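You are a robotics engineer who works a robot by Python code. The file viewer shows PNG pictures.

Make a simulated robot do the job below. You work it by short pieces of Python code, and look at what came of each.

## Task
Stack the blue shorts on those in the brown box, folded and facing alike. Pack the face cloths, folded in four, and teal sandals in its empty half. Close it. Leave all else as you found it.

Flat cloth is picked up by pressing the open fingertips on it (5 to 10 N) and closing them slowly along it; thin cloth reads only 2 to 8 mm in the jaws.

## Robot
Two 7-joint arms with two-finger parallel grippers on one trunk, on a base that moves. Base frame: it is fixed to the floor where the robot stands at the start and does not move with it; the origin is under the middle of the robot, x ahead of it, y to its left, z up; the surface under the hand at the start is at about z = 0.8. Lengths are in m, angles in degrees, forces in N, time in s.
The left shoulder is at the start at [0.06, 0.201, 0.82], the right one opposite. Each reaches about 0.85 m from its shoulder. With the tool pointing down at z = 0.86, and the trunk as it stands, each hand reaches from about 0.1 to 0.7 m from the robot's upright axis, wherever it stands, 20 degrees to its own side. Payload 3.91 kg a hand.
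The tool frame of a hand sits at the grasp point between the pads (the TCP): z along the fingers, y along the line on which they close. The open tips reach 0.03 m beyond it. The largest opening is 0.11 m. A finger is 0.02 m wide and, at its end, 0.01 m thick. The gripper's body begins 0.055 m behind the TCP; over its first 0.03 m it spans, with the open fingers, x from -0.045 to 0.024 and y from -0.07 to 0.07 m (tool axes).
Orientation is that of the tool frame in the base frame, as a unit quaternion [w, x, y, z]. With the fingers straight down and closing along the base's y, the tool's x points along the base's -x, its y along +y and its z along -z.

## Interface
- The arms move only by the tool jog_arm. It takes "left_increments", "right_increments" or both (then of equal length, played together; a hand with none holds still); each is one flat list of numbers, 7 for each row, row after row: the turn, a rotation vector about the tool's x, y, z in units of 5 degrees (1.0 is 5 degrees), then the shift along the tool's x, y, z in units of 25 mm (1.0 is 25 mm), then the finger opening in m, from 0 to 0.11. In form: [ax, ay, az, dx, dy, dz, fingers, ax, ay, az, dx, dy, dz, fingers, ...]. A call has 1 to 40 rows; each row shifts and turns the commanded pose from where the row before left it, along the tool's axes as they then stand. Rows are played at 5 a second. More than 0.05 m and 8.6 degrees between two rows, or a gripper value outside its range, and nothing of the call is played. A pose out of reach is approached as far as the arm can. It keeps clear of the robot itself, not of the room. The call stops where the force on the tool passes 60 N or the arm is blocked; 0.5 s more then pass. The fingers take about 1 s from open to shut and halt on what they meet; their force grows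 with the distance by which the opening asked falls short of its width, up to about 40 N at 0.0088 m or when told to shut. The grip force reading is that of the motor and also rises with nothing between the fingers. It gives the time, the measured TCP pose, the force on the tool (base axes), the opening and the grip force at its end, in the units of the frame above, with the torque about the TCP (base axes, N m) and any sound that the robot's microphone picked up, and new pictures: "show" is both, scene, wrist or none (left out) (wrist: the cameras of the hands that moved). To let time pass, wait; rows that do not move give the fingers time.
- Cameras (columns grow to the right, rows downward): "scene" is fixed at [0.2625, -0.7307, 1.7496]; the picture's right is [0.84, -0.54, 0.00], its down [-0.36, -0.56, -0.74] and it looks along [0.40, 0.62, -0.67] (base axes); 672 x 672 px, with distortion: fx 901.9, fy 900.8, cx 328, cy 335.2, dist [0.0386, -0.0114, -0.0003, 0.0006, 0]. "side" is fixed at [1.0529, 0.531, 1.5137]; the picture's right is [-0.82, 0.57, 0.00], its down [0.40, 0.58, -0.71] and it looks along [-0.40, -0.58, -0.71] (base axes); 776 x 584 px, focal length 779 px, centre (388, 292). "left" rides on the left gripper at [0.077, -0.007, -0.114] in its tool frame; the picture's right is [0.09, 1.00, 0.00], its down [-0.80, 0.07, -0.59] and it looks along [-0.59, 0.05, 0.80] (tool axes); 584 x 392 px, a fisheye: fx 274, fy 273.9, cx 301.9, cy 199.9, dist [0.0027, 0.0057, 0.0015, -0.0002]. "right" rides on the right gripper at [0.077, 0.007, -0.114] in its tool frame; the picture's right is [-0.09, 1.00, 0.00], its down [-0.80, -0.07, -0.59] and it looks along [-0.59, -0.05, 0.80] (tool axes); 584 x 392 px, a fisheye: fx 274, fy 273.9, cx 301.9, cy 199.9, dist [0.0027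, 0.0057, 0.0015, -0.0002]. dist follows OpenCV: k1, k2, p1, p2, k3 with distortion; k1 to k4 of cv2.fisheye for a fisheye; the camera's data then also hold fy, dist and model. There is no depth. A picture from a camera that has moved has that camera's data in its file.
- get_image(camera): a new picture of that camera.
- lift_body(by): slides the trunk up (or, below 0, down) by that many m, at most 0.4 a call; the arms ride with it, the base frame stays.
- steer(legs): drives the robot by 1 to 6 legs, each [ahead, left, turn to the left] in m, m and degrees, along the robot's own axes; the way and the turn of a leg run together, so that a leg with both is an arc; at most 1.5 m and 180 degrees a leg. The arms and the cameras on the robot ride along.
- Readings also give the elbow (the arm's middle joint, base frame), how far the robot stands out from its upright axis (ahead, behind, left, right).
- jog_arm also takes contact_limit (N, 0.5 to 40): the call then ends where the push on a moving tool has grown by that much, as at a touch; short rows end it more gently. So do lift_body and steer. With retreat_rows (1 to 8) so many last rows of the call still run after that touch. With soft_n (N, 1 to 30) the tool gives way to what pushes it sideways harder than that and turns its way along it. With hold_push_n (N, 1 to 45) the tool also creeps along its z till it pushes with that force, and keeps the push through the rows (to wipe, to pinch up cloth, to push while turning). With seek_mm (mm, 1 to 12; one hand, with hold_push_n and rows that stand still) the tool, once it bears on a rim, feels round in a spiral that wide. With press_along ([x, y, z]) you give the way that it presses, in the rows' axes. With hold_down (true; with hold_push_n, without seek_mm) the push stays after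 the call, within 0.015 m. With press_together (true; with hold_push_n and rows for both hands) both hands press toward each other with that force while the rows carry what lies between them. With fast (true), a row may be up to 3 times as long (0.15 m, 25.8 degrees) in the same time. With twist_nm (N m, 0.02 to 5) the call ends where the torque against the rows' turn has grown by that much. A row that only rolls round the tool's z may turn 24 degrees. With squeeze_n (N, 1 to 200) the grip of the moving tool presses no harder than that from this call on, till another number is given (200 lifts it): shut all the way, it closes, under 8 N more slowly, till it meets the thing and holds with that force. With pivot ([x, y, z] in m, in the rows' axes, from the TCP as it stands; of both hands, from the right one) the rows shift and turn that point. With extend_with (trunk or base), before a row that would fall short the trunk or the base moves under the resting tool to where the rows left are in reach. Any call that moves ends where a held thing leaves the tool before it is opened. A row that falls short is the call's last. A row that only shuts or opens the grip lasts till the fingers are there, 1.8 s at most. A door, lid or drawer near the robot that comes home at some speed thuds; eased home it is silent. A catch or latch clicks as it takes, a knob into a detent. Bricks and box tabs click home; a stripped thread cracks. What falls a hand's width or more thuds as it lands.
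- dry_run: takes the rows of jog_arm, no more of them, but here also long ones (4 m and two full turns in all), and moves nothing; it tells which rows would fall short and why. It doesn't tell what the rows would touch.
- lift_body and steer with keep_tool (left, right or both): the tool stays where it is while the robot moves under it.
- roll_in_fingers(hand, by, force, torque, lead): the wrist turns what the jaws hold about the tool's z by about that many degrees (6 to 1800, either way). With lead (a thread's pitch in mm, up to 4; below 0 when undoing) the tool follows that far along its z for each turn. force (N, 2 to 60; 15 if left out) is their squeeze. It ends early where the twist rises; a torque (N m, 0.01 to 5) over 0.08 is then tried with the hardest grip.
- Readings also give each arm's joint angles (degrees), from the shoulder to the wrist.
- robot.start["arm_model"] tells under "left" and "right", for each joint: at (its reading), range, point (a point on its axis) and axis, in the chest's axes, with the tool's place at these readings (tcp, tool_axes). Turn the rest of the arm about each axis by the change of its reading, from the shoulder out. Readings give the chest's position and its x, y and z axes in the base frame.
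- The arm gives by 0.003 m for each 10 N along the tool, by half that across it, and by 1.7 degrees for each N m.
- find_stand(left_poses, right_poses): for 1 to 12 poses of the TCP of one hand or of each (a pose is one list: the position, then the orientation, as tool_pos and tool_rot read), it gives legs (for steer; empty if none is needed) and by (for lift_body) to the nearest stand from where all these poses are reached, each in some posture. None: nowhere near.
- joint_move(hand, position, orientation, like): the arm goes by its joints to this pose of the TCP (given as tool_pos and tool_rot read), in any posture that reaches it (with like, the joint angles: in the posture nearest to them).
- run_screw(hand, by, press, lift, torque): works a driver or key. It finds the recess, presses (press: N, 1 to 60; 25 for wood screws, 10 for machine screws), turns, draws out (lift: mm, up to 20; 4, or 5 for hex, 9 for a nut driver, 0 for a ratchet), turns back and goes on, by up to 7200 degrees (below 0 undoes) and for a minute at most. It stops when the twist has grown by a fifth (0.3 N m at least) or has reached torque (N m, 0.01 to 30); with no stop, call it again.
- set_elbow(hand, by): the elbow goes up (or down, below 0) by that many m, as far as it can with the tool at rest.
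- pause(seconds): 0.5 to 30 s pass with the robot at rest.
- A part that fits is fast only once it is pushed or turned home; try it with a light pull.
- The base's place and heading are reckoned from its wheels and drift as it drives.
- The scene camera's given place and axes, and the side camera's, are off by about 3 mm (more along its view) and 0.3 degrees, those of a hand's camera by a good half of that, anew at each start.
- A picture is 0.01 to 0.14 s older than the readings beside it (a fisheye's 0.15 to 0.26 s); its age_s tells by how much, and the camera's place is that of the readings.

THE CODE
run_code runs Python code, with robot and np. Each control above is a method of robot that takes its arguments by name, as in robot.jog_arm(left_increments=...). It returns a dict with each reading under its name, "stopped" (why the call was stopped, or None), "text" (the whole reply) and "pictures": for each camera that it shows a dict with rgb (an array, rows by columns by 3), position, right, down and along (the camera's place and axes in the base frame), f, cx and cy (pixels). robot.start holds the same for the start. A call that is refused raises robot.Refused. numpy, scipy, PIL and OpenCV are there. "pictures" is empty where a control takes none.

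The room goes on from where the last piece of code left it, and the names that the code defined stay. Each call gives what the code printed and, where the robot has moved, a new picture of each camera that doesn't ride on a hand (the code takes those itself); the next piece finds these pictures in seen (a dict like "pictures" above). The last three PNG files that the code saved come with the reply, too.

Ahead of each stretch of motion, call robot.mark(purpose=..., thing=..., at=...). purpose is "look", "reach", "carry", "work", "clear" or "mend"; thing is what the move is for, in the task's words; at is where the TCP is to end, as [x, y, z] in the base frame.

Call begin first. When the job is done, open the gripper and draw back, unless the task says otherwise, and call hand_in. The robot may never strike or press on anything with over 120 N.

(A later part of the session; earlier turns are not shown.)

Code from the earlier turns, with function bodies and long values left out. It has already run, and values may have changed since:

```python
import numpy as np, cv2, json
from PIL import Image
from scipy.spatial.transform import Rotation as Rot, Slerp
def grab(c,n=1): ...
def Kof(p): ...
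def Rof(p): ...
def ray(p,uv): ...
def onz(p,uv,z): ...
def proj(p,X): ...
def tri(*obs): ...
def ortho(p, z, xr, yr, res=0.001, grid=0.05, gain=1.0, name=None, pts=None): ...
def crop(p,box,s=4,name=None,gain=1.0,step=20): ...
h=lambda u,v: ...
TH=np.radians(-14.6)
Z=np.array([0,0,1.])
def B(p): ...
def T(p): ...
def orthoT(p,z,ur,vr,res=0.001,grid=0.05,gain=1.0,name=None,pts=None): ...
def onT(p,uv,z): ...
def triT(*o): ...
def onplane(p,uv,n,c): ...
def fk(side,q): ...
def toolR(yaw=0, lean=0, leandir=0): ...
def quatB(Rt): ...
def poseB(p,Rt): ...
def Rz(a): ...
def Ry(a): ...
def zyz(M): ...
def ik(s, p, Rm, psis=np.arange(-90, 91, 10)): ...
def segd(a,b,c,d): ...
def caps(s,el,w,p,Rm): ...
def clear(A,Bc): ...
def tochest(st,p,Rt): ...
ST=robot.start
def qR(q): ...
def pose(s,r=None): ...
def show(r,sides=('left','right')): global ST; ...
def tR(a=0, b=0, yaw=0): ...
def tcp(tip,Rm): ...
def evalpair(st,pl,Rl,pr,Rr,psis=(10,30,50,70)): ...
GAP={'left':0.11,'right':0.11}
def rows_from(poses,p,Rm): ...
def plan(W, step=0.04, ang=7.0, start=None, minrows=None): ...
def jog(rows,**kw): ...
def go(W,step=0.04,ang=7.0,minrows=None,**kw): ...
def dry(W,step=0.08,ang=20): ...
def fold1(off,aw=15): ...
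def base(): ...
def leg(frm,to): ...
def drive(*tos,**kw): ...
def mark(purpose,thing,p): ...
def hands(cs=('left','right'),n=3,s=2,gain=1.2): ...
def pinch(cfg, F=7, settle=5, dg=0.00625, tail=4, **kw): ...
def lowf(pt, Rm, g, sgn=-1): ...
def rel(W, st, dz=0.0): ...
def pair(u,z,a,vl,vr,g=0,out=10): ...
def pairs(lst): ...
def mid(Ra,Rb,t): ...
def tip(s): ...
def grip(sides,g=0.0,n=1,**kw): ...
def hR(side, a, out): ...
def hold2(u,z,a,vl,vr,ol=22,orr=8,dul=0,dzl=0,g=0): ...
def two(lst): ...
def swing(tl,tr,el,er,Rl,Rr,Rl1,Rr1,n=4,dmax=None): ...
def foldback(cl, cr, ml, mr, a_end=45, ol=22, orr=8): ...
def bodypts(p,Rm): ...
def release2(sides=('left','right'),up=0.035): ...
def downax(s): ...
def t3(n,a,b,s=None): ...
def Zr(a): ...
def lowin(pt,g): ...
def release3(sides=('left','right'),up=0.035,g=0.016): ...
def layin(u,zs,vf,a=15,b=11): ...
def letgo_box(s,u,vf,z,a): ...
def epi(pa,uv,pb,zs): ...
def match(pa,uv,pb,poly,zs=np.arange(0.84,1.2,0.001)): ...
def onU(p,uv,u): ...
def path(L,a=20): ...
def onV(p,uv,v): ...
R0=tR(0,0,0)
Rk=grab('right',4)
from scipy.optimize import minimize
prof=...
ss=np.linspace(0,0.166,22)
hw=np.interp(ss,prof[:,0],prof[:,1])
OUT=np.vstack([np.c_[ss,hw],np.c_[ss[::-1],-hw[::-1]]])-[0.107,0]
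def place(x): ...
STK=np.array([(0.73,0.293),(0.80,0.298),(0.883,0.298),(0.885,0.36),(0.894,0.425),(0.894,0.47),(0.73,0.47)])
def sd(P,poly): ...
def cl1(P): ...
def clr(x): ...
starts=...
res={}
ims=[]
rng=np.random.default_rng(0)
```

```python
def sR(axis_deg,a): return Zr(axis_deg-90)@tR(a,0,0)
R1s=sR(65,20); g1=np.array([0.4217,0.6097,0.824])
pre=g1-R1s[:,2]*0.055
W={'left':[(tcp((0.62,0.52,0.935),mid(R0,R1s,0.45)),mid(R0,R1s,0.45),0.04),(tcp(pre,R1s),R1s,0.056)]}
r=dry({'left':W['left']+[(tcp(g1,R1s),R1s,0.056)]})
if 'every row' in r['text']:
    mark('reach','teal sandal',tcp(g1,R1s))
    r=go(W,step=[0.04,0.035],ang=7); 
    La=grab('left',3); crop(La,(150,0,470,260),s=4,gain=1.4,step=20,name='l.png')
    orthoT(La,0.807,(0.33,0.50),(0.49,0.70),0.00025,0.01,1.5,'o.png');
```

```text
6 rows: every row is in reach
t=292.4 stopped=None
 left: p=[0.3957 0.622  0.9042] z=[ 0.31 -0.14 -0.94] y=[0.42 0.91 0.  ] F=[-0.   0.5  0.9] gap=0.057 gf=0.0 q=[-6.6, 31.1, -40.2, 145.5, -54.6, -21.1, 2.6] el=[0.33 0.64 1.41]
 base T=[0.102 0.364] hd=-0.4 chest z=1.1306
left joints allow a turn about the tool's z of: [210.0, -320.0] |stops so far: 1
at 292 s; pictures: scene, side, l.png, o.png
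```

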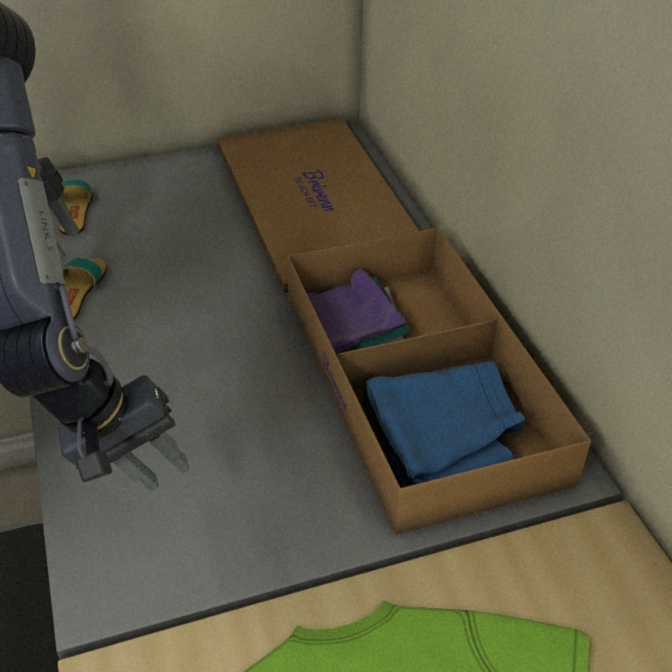

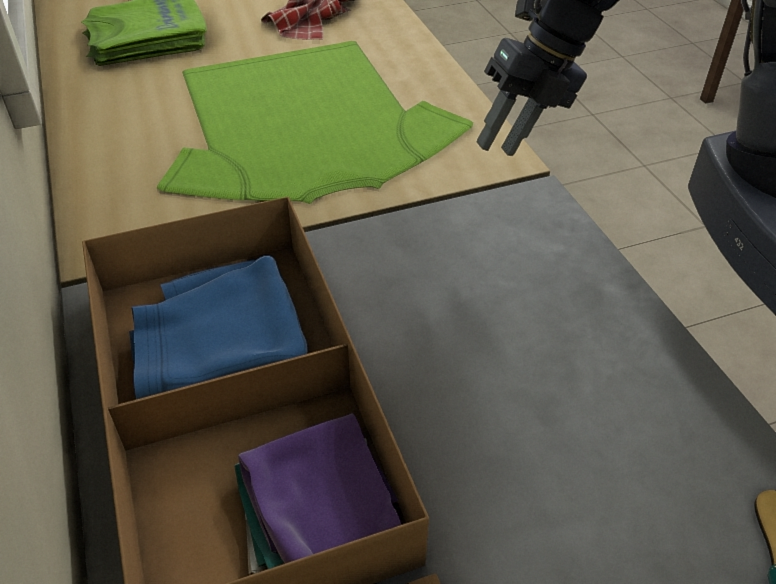

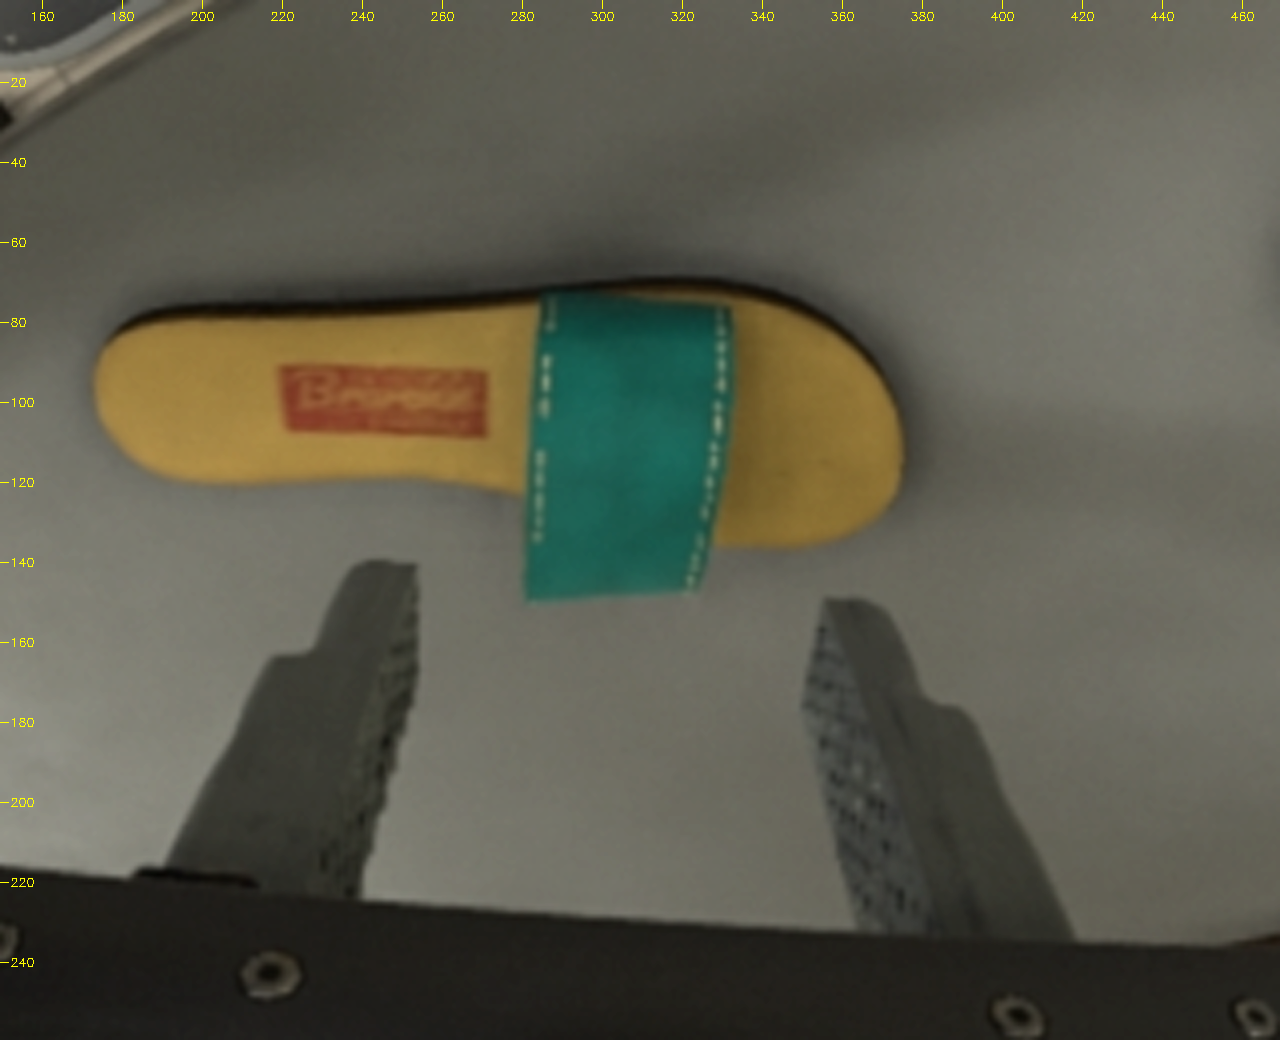

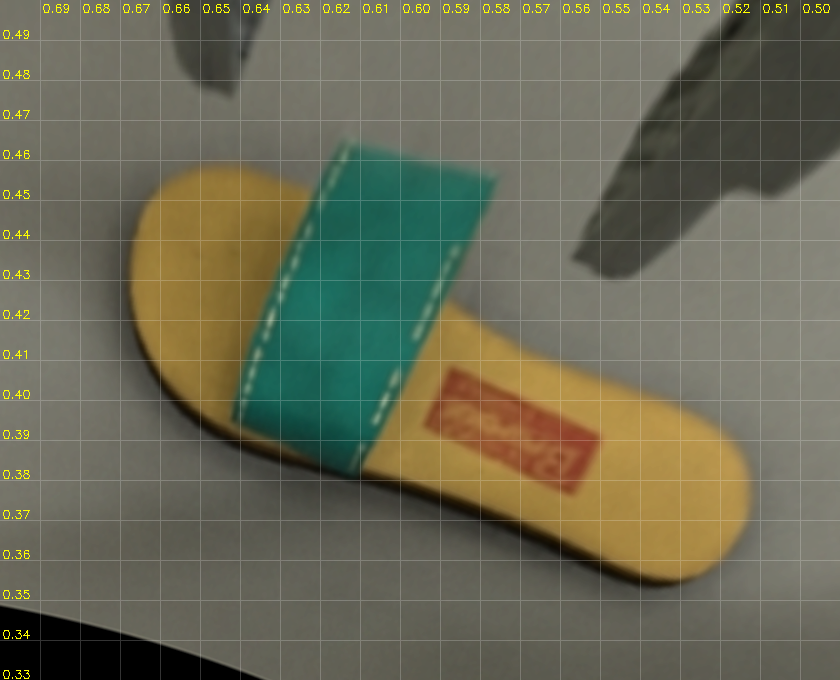

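```python
ax=np.array([0.427,0.904,0]); lt=np.array([0.904,-0.427,0])
g1=ax*0.7312+lt*0.1170+Z*0.826; print(g1)
mark('reach','teal sandal',tcp(g1,R1s))
r=go({'left':[(tcp(g1,R1s),R1s,0.048)]},step=0.018)
r=grip(['left'],squeeze_n=12)
Lb=grab('left',3); crop(Lb,(120,30,480,260),s=3,gain=1.4,step=20,name='l.png');
```

```text
[0.418 0.611 0.826]
t=293.4 stopped=None
 left: p=[0.4087 0.6154 0.8544] z=[ 0.31 -0.15 -0.94] y=[ 0.43  0.9  -0.  ] F=[-0.1  0.5  0.6] gap=0.0478 gf=0.1 q=[-4.1, 47.5, -38.4, 141.2, -45.5, -33.5, -1.8] el=[0.41 0.62 1.35]
 base T=[0.102 0.364] hd=-0.4 chest z=1.1306
left joints allow a turn about the tool's z of: [230.0, -30.0] |stops so far: 1
t=294.8 stopped=None
 left: p=[0.4083 0.6153 0.8547] z=[ 0.31 -0.15 -0.94] y=[0.42 0.91 0.  ] F=[-0.4  0.5  2.2] gap=0.0329 gf=8.5 q=[-4.5, 47.7, -38.6, 141.4, -44.8, -33.5, -2.1] el=[0.41 0.62 1.35]
 base T=[0.102 0.364] hd=-0.4 chest z=1.1306
left joints allow a turn about the tool's z of: [230.0, -30.0] |stops so far: 1
at 295 s; pictures: scene, side, l.png
```

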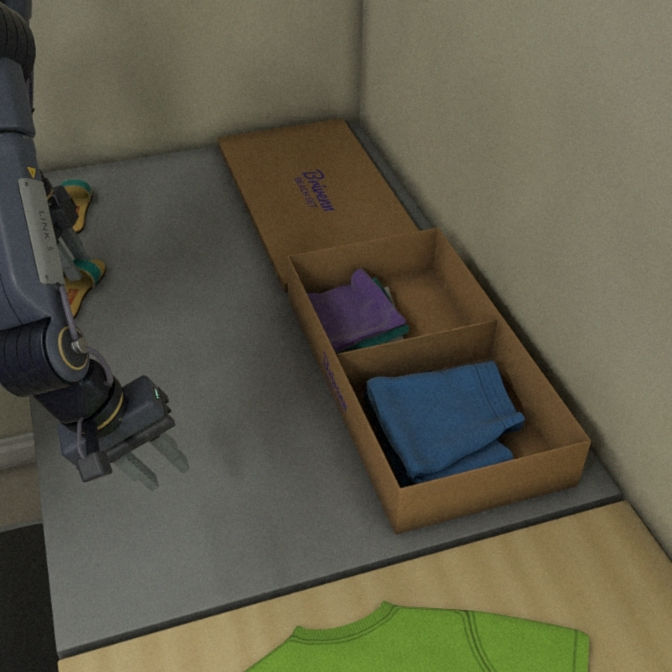

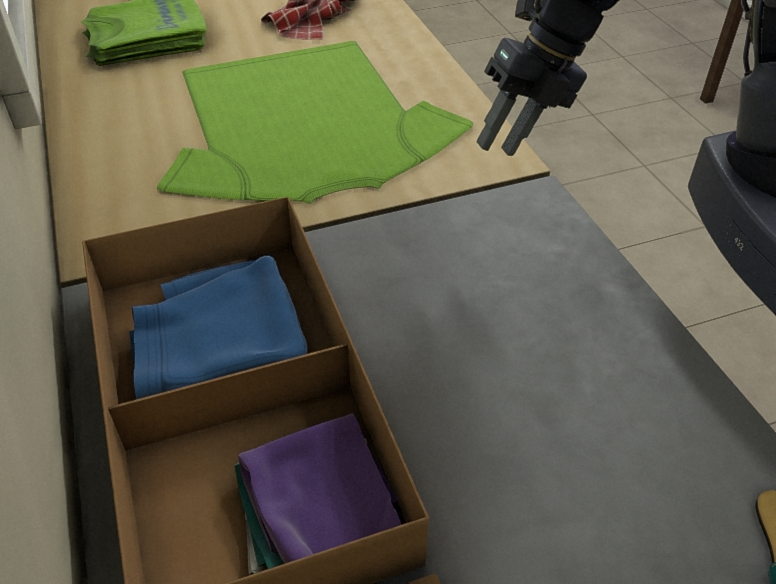

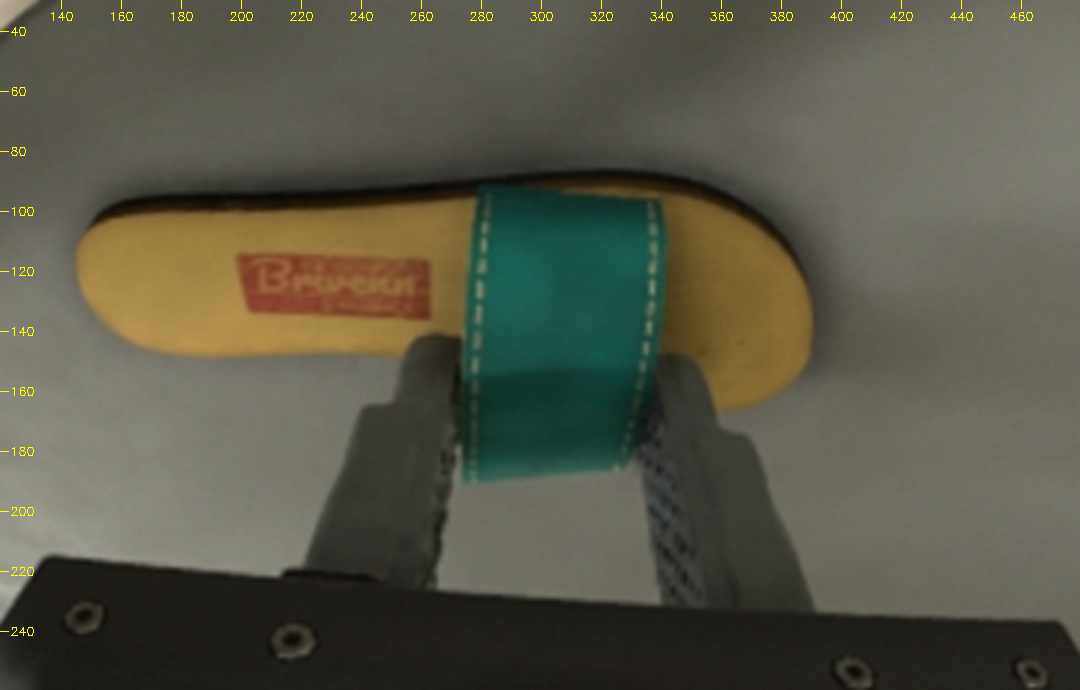

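```python
def outline(p,pxs,z=0.807):
    tp,Rm=tip('left'),pose('left')[1]
    return (np.array([onT(p,uv,z) for uv in pxs])-tp)@Rm
px1=[(145,116),(148,106),(156,100.5),(170,99),(200,99),(240,98),(278,95),(320,91),(340,93),(360,100),(377,111),(387,125),(390.5,140),(387,155),(376,163),(360,167),(330,165),(300,158),(275,152),(250,148),(220,147),(190,148),(170,147),(156,139),(148,128)]
O1=outline(Lb,px1); print((O1@pose('left')[1].T)@np.c_[ax,lt,Z].round(3))
RB=sR(6,20)
W={'left':[(tcp(g1+[0.005,-0.003,0.04],R1s),R1s,0),(tcp((0.56,0.52,0.93),mid(R1s,RB,0.45)),mid(R1s,RB,0.45),0),(tcp((0.755,0.352,0.94),RB),RB,0)]}
r=dry(W)
print(robot.find_stand(left_poses=[list(map(float,np.r_[B(tcp((0.768,0.339,0.829),RB)),np.roll(Rot.from_matrix(Rot.from_euler('z',TH).as_matrix()@RB).as_quat(),1)]))])['text'])
```

```text
[[-0.1062 -0.0149 -0.0195]
 [-0.101  -0.0232 -0.0195]
 [-0.0938 -0.0274 -0.0195]
 [-0.0836 -0.0282 -0.0195]
 [-0.0639 -0.0279 -0.0195]
 [-0.0393 -0.0291 -0.0195]
 [-0.0175 -0.0326 -0.0195]
 [ 0.0053 -0.0376 -0.0195]
 [ 0.0164 -0.0378 -0.0195]
 [ 0.0285 -0.0348 -0.0195]
 [ 0.0404 -0.0287 -0.0195]
 [ 0.0497 -0.0192 -0.0195]
 [ 0.0561 -0.0071 -0.0195]
 [ 0.0584  0.0073 -0.0195]
 [ 0.0531  0.0167 -0.0195]
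 [ 0.0427  0.0228 -0.0195]
 [ 0.0208  0.0237 -0.0195]
 [-0.0011  0.019  -0.0195]
 [-0.0185  0.0147 -0.0195]
 [-0.0356  0.0124 -0.0195]
 [-0.0569  0.0129 -0.0195]
 [-0.0797  0.0152 -0.0195]
 [-0.0956  0.0147 -0.0195]
 [-0.1047  0.0067 -0.0195]
 [-0.1076 -0.004  -0.0195]]
6 rows: every row is in reach
legs: [[0.15, 0.0, 0.0]]
by: 0.0
at 295 s; pictures: scene, side
```

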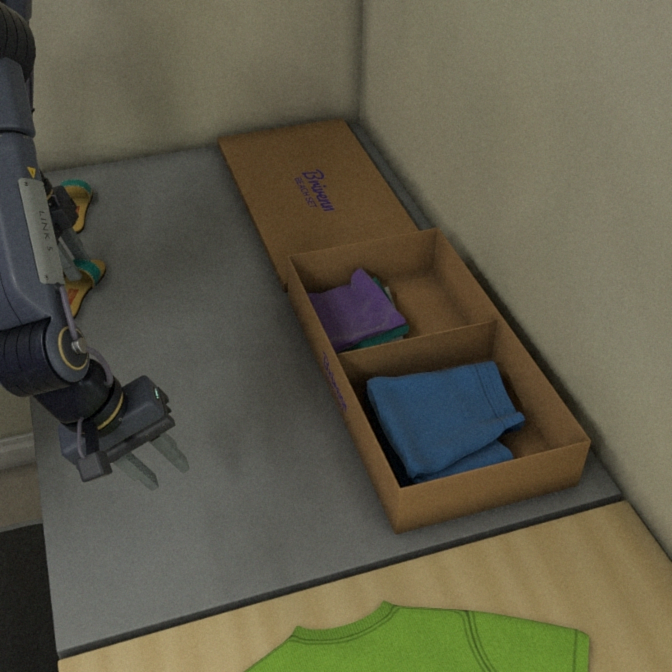

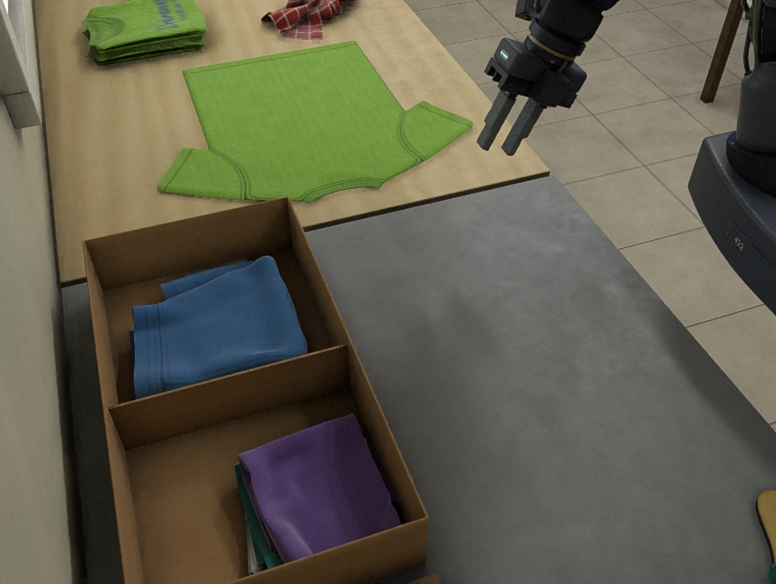

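```python
RB=sR(4.5,20)
W={'left':[(tcp(g1+[0.005,-0.003,0.04],R1s),R1s,0),(tcp((0.56,0.52,0.925),mid(R1s,RB,0.45)),mid(R1s,RB,0.45),0),(tcp((0.757,0.345,0.94),RB),RB,0)]}
mark('carry','teal sandal',tcp((0.905,0.268,0.829),RB))
r=go(W,step=[0.02,0.035,0.035],ang=7)
if r['stopped'] is None and r['left_finger_gap']>0.025:
    r=drive((0.245,0.30,0.0))
    Lc=grab('left',3); crop(Lc,(60,0,540,300),s=3,gain=1.5,step=20,name='l.png')
```

```text
t=298.9 stopped=None
 left: p=[0.7569 0.3553 0.9693] z=[ 0.03 -0.34 -0.94] y=[1.   0.08 0.  ] F=[-0.1  0.2 -0.7] gap=0.0313 gf=7.7 q=[-25.8, 74.9, -38.7, 43.3, -140.6, -69.0, 93.3] el=[0.45 0.46 1.26]
 base T=[0.102 0.364] hd=-0.4 chest z=1.1299
left joints allow a turn about the tool's z of: [270.0, -80.0] |stops so far: 1
t=300.7 stopped=None
 left: p=[0.8982 0.293  0.9683] z=[ 0.03 -0.34 -0.94] y=[1.   0.08 0.  ] F=[ 0.2  0.1 -0.6] gap=0.0313 gf=7.6 q=[-25.9, 74.9, -38.7, 43.4, -140.5, -68.8, 93.3] el=[0.59 0.39 1.26]
 right: p=[ 0.6019 -0.0235  0.9694] z=[ 0.42  0.   -0.91] y=[-0.91 -0.   -0.42] F=[-0.1 -0.  -0.3] gap=0.03 gf=0.0 q=[-41.1, 55.7, -90.4, 135.8, -83.0, -51.1, -21.7] el=[0.51 0.2  1.37]
 base T=[0.241 0.298] hd=-0.3 chest z=1.1299
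stops so far: 1
at 301 s; pictures: scene, side, l.png
```

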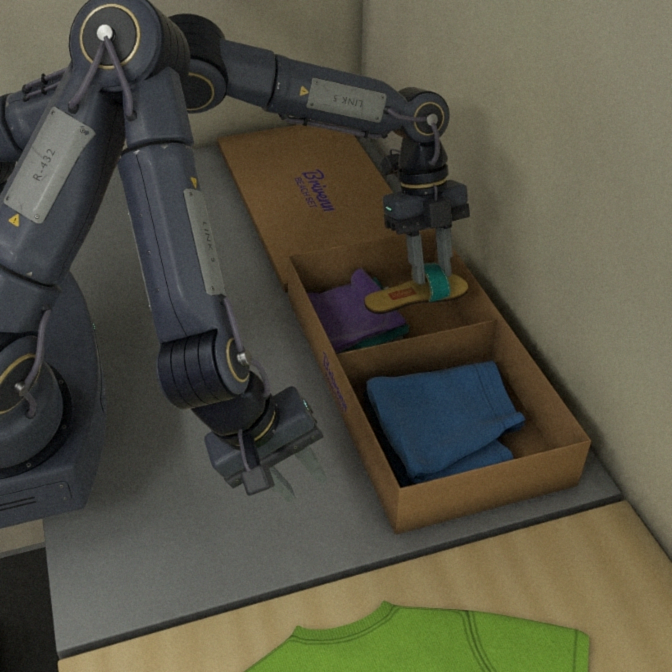

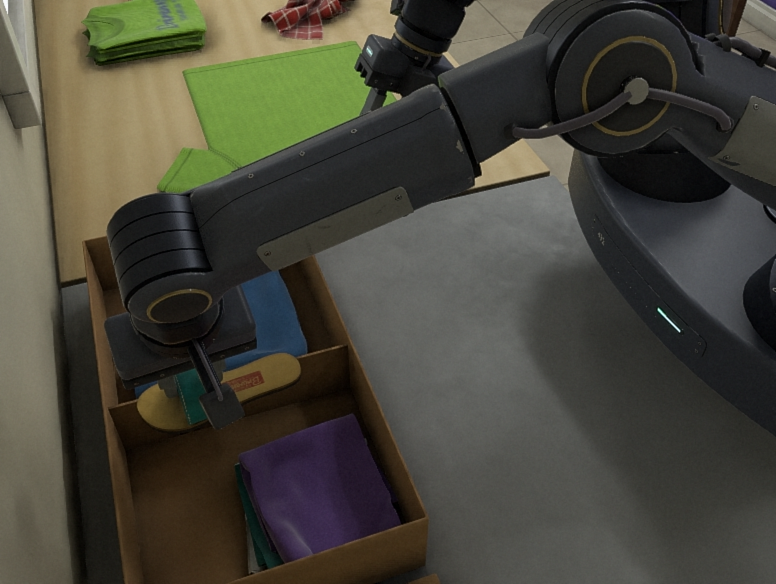

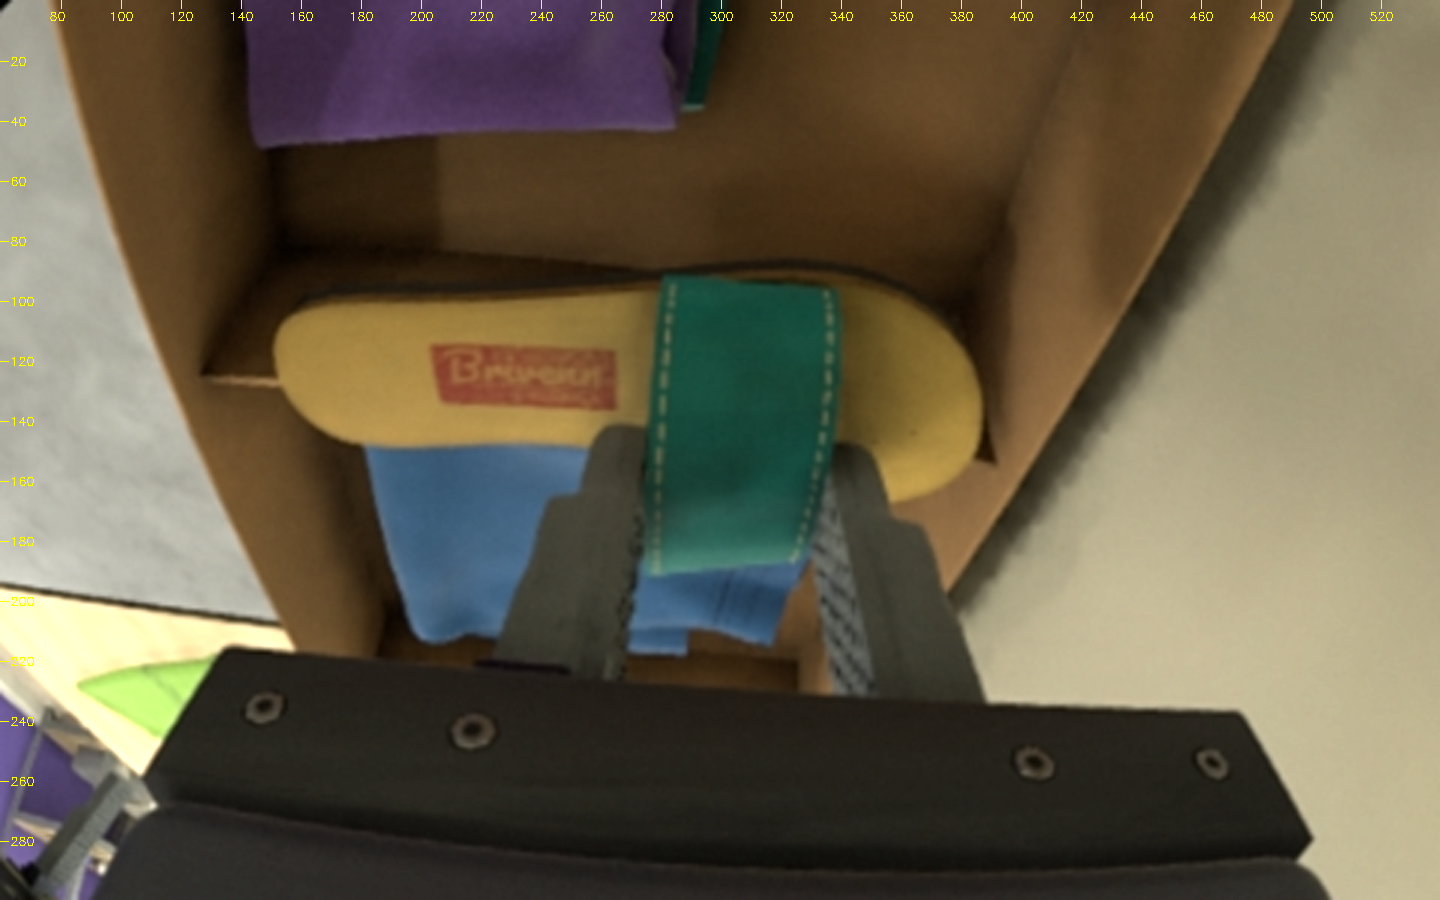

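```python
L6_=Lc
print('divider top',onT(Lc,(128,124),0.875),onT(Lc,(150,126),0.875),onT(Lc,(391,154),0.875))
print('rim near',onT(Lc,(100,80),0.889),onT(Lc,(140,180),0.889),'rim far',onT(Lc,(470,40),0.889),onT(Lc,(400,162),0.889))
print('purple',onT(Lc,(284,43),0.842),onT(Lc,(146,49),0.835),'teal',onT(Lc,(294,36),0.825))
a=orthoT(Lc,0.803,(0.72,1.01),(0.20,0.36),0.0003,0.01,2.4,'o.png')
b=orthoT(Lc,0.875,(0.72,1.01),(0.20,0.36),0.0003,0.01,2.0,'o.png')
Image.fromarray(np.hstack([a,b])).save('o.png')
```

```text
divider top [0.739 0.238 0.875] [0.7632 0.2367 0.875 ] [0.9889 0.2376 0.875 ]
rim near [0.7373 0.2978 0.889 ] [0.7361 0.1681 0.889 ] rim far [0.9916 0.367  0.889 ] [0.9929 0.2431 0.889 ]
purple [0.8772 0.3106 0.842 ] [0.7532 0.2956 0.835 ] teal [0.8842 0.311  0.825 ]
at 301 s; pictures: o.png
```

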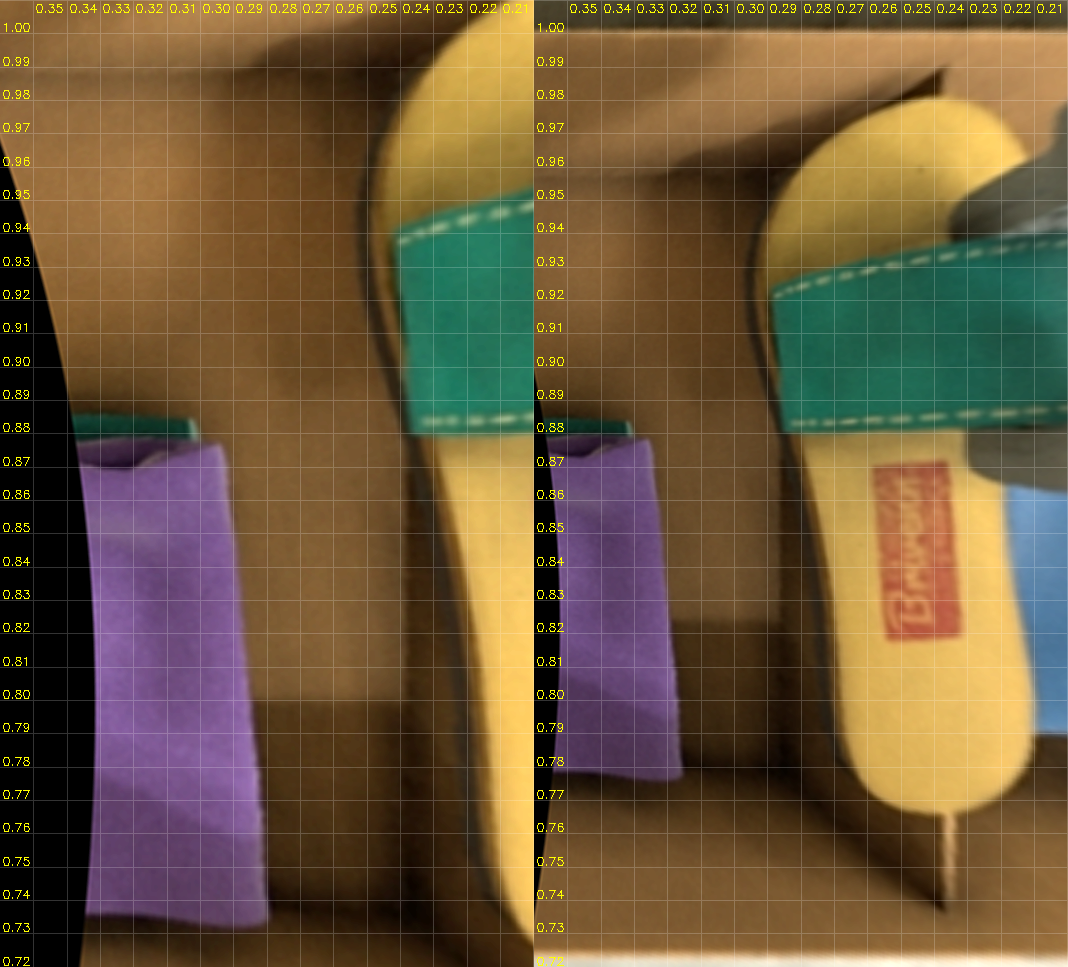

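```python
o1=((O1@R1s.T)@np.c_[ax,-lt])        # along, to the sandal's left
def dens(o,n=3): return np.vstack([np.linspace(o[i],o[(i+1)%len(o)],n,endpoint=False) for i in range(len(o))])
oB=dens(o1,2); oA=oB*[1,-1]
def pl_(o,x): c,s=np.cos(x[2]),np.sin(x[2]); return o@np.array([[c,s],[-s,c]])+x[:2]
STK=np.array([(0.73,0.291),(0.80,0.296),(0.875,0.297),(0.884,0.31),(0.885,0.36),(0.894,0.425),(0.894,0.47),(0.73,0.47)])
def cl1(P): return min(P[:,0].min()-0.737,0.989-P[:,0].max(),P[:,1].min()-0.2385,0.463-P[:,1].max(),sd(P,STK).min(),sd(STK[2:4],P).min())
def clr(x):
    A,Bq=pl_(oA,x[:3]),pl_(oB,x[3:]); return min(cl1(A),cl1(Bq),sd(A,Bq).min(),sd(Bq,A).min())
x0=np.array([0.945,0.402,np.radians(99),0.90,0.265,np.radians(4.5)]); best=None; sc=np.array([0.01,0.01,0.1]*2)
for it in range(6):
    z0=(best.x if best is not None else np.zeros(6))+(rng.normal(size=6)*0.15 if it else 0)
    o=minimize(lambda z:-clr(x0+z*sc),z0,method='Nelder-Mead',options=dict(maxfev=600,initial_simplex=z0+np.vstack([np.zeros(6),np.eye(6)*0.3])))
    if best is None or o.fun<best.fun: best=o
xo=x0+best.x*sc; print(-best.fun,xo[:2],np.degrees(xo[2]),xo[3:5],np.degrees(xo[5]))
im=np.full((600,520,3),255,np.uint8); f=lambda P:np.c_[(0.48-P[:,1])*2000,(1.01-P[:,0])*2000].astype(np.int32)
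cv2.polylines(im,[f(np.array([(0.737,0.2385),(0.989,0.2385),(0.989,0.463),(0.737,0.463)]))],True,(0,0,0)); cv2.fillPoly(im,[f(STK)],(160,100,200))
cv2.fillPoly(im,[f(pl_(oA,xo[:3]))],(220,170,60)); cv2.fillPoly(im,[f(pl_(oB,xo[3:]))],(220,170,60)); Image.fromarray(im).save('pack.png')
RB=sR(np.degrees(xo[5]),20); tB=np.array([xo[3],xo[4],0.829])
r=dry({'left':[(tcp(tB+[0,0.003,0.07],RB),RB,0),(tcp(tB,RB),RB,0)]})
```

```text
0.004679798244200922 [0.9324 0.4024] 105.88495717187357 [0.9124 0.2652] 4.295592573888295
2 rows: every row is in reach
at 301 s; pictures: scene, side, pack.png
```

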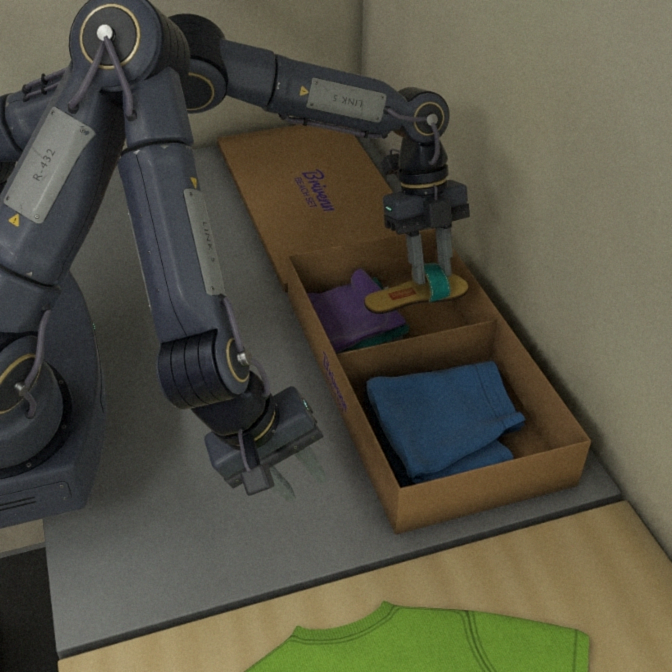

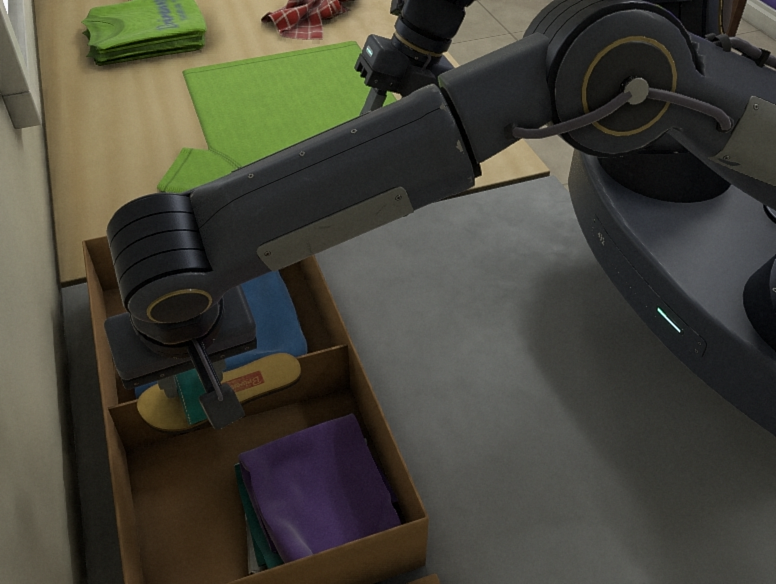

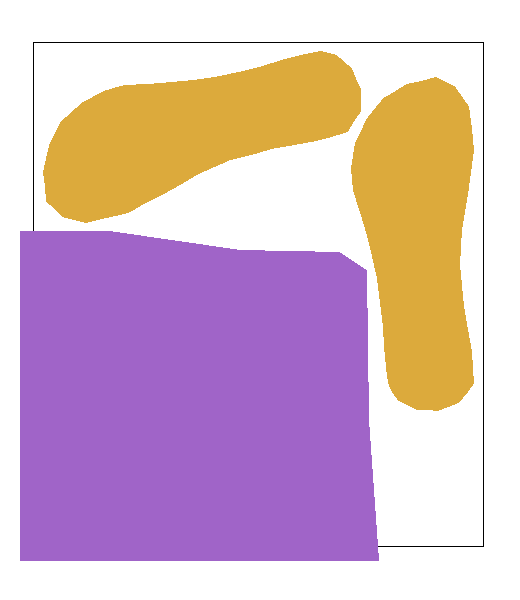

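```python
tB=np.array([0.911,0.2655,0.8295])
mark('carry','teal sandal',tcp(tB,RB))
r=go({'left':[(tcp(tB+[-0.001,0.003,0.08],RB),RB,0),(tcp(tB+[0,0.0005,0.045],RB),RB,0),(tcp(tB+[0,0,0.012],RB),RB,0)]},step=[0.018,0.014,0.012])
if r['stopped'] is None and abs(T(r['left_ft_force'])[2])<2.5:
    r=go({'left':[(tcp(tB,RB),RB,0)]},step=0.004,contact_limit=4)
Lc=grab('left',3); crop(Lc,(60,0,540,300),s=3,gain=1.7,step=20,name='l.png');
```

```text
t=302.8 stopped=None
 left: p=[0.9094 0.2759 0.8701] z=[ 0.03 -0.34 -0.94] y=[1.   0.08 0.  ] F=[ 0.   0.7 -0.5] gap=0.0313 gf=7.3 q=[-21.3, 87.8, -38.3, 33.8, -137.6, -64.2, 93.7] el=[0.62 0.39 1.18]
 base T=[0.241 0.298] hd=-0.3 chest z=1.1299
left joints allow a turn about the tool's z of: [270.0, -80.0] |stops so far: 1
t=303.9 stopped=None
 left: p=[0.9109 0.2751 0.8584] z=[ 0.02 -0.35 -0.94] y=[ 1.    0.07 -0.  ] F=[-0.9 -1.   1.5] gap=0.0313 gf=7.2 q=[-20.0, 89.7, -38.1, 31.3, -137.3, -64.6, 93.4] el=[0.62 0.39 1.17]
 base T=[0.241 0.298] hd=-0.3 chest z=1.13
left joints allow a turn about the tool's z of: [270.0, -80.0] |stops so far: 1
at 304 s; pictures: scene, side, l.png
```

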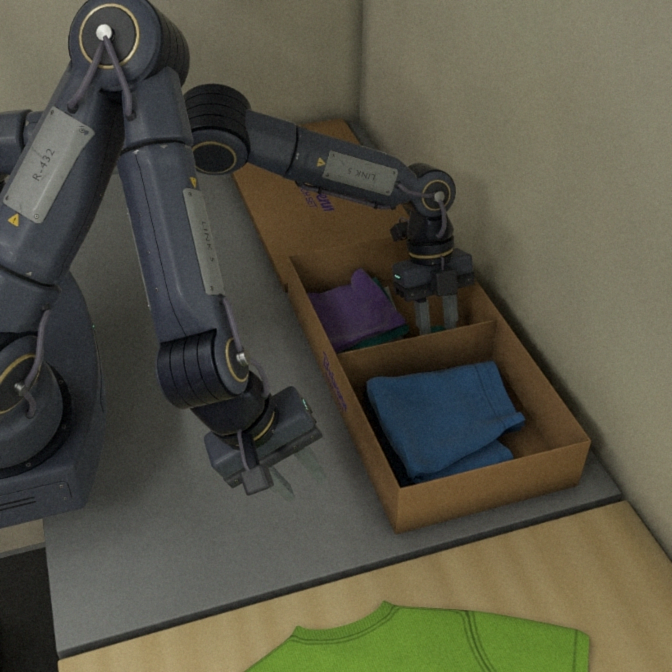

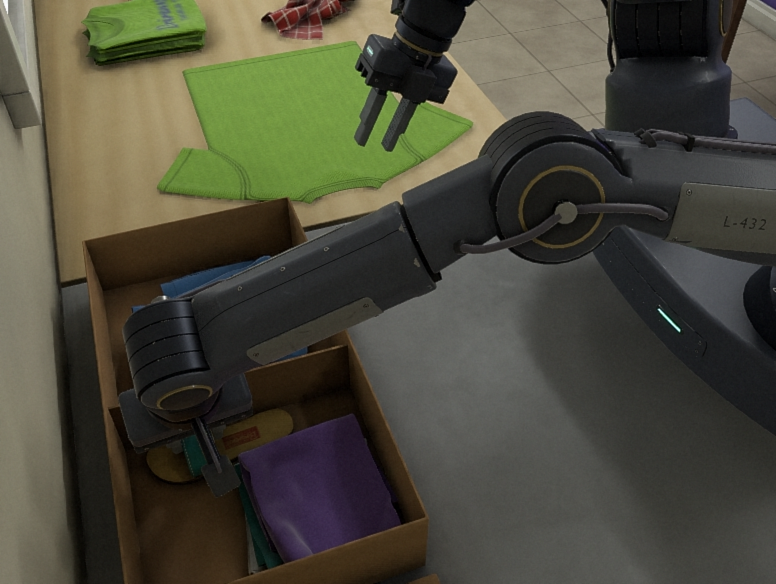

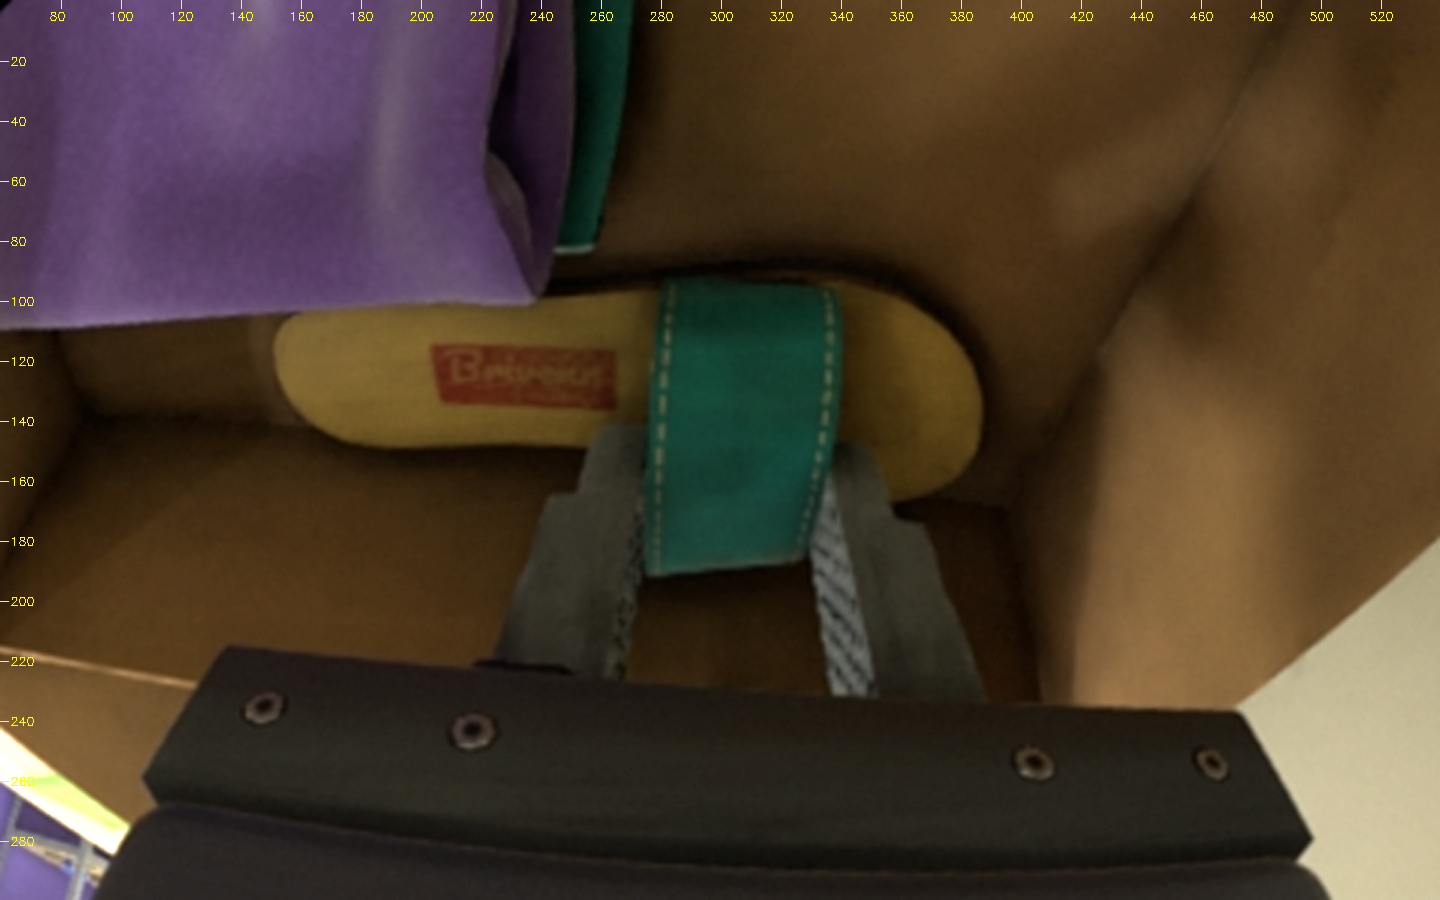

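```python
mark('clear','teal sandal',tcp((0.91,0.295,0.92),RB))
R2s=sR(81,20); g2=np.array([0.4337,0.8574,0.826]); pre2=g2-R2s[:,2]*0.055
tp=tip('left')
W={'left':[(tcp(tp-RB[:,2]*0.035,RB),RB,0.046),(tcp((0.905,0.31,0.925),RB),RB,0.048),(tcp((0.70,0.60,0.95),mid(RB,R2s,0.55)),mid(RB,R2s,0.55),0.052),(tcp(pre2,R2s),R2s,0.056)]}
GAP['left']=0.046
r=dry({'left':W['left']+[(tcp(g2,R2s),R2s,0.05)]})
if 'every row' in r['text']:
    r=grip(['left'],0.046)
    r=go({'left':W['left'][:2]},step=[0.018,0.03])
    Lc=grab('left',2); crop(Lc,(60,0,540,300),s=2,gain=1.7,step=20,name='l1.png'); L7_=Lc
    mark('reach','teal sandal',tcp(g2,R2s))
    r=go({'left':W['left'][2:]},step=[0.045,0.04],ang=7)
    La=grab('left',3); crop(La,(150,0,470,260),s=3,gain=1.4,step=20,name='l.png')
    orthoT(La,0.807,(0.35,0.52),(0.73,0.94),0.00025,0.01,1.5,'o.png');
```

```text
12 rows: every row is in reach
t=305.5 stopped=None
 left: p=[0.9105 0.2768 0.8579] z=[ 0.02 -0.34 -0.94] y=[ 1.    0.07 -0.01] F=[0.1 0.1 0. ] gap=0.0462 gf=0.0 q=[-19.8, 89.9, -38.3, 30.6, -137.4, -65.3, 93.7] el=[0.62 0.39 1.17]
 base T=[0.241 0.298] hd=-0.3 chest z=1.1299
left joints allow a turn about the tool's z of: [270.0, -80.0] |stops so far: 1
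t=307.1 stopped=None
 left: p=[0.9037 0.3199 0.9533] z=[ 0.03 -0.34 -0.94] y=[1.   0.07 0.  ] F=[0.1 0.1 0.2] gap=0.0462 gf=0.2 q=[-22.8, 75.6, -38.8, 43.1, -140.0, -68.8, 89.8] el=[0.6  0.41 1.25]
 base T=[0.241 0.298] hd=-0.3 chest z=1.1309
left joints allow a turn about the tool's z of: [270.0, -80.0] |stops so far: 1
t=311.7 stopped=None
 left: p=[0.4031 0.8605 0.9042] z=[ 0.34 -0.05 -0.94] y=[0.15 0.99 0.  ] F=[0.  0.2 0.3] gap=0.0551 gf=0.2 q=[44.1, 34.0, -54.3, 109.9, -113.2, -52.1, 32.8] el=[0.44 0.72 1.35]
 base T=[0.241 0.298] hd=-0.3 chest z=1.1302
left joints allow a turn about the tool's z of: [240.0, -140.0] |stops so far: 1
at 312 s; pictures: scene, side, l1.png, l.png, o.png
```

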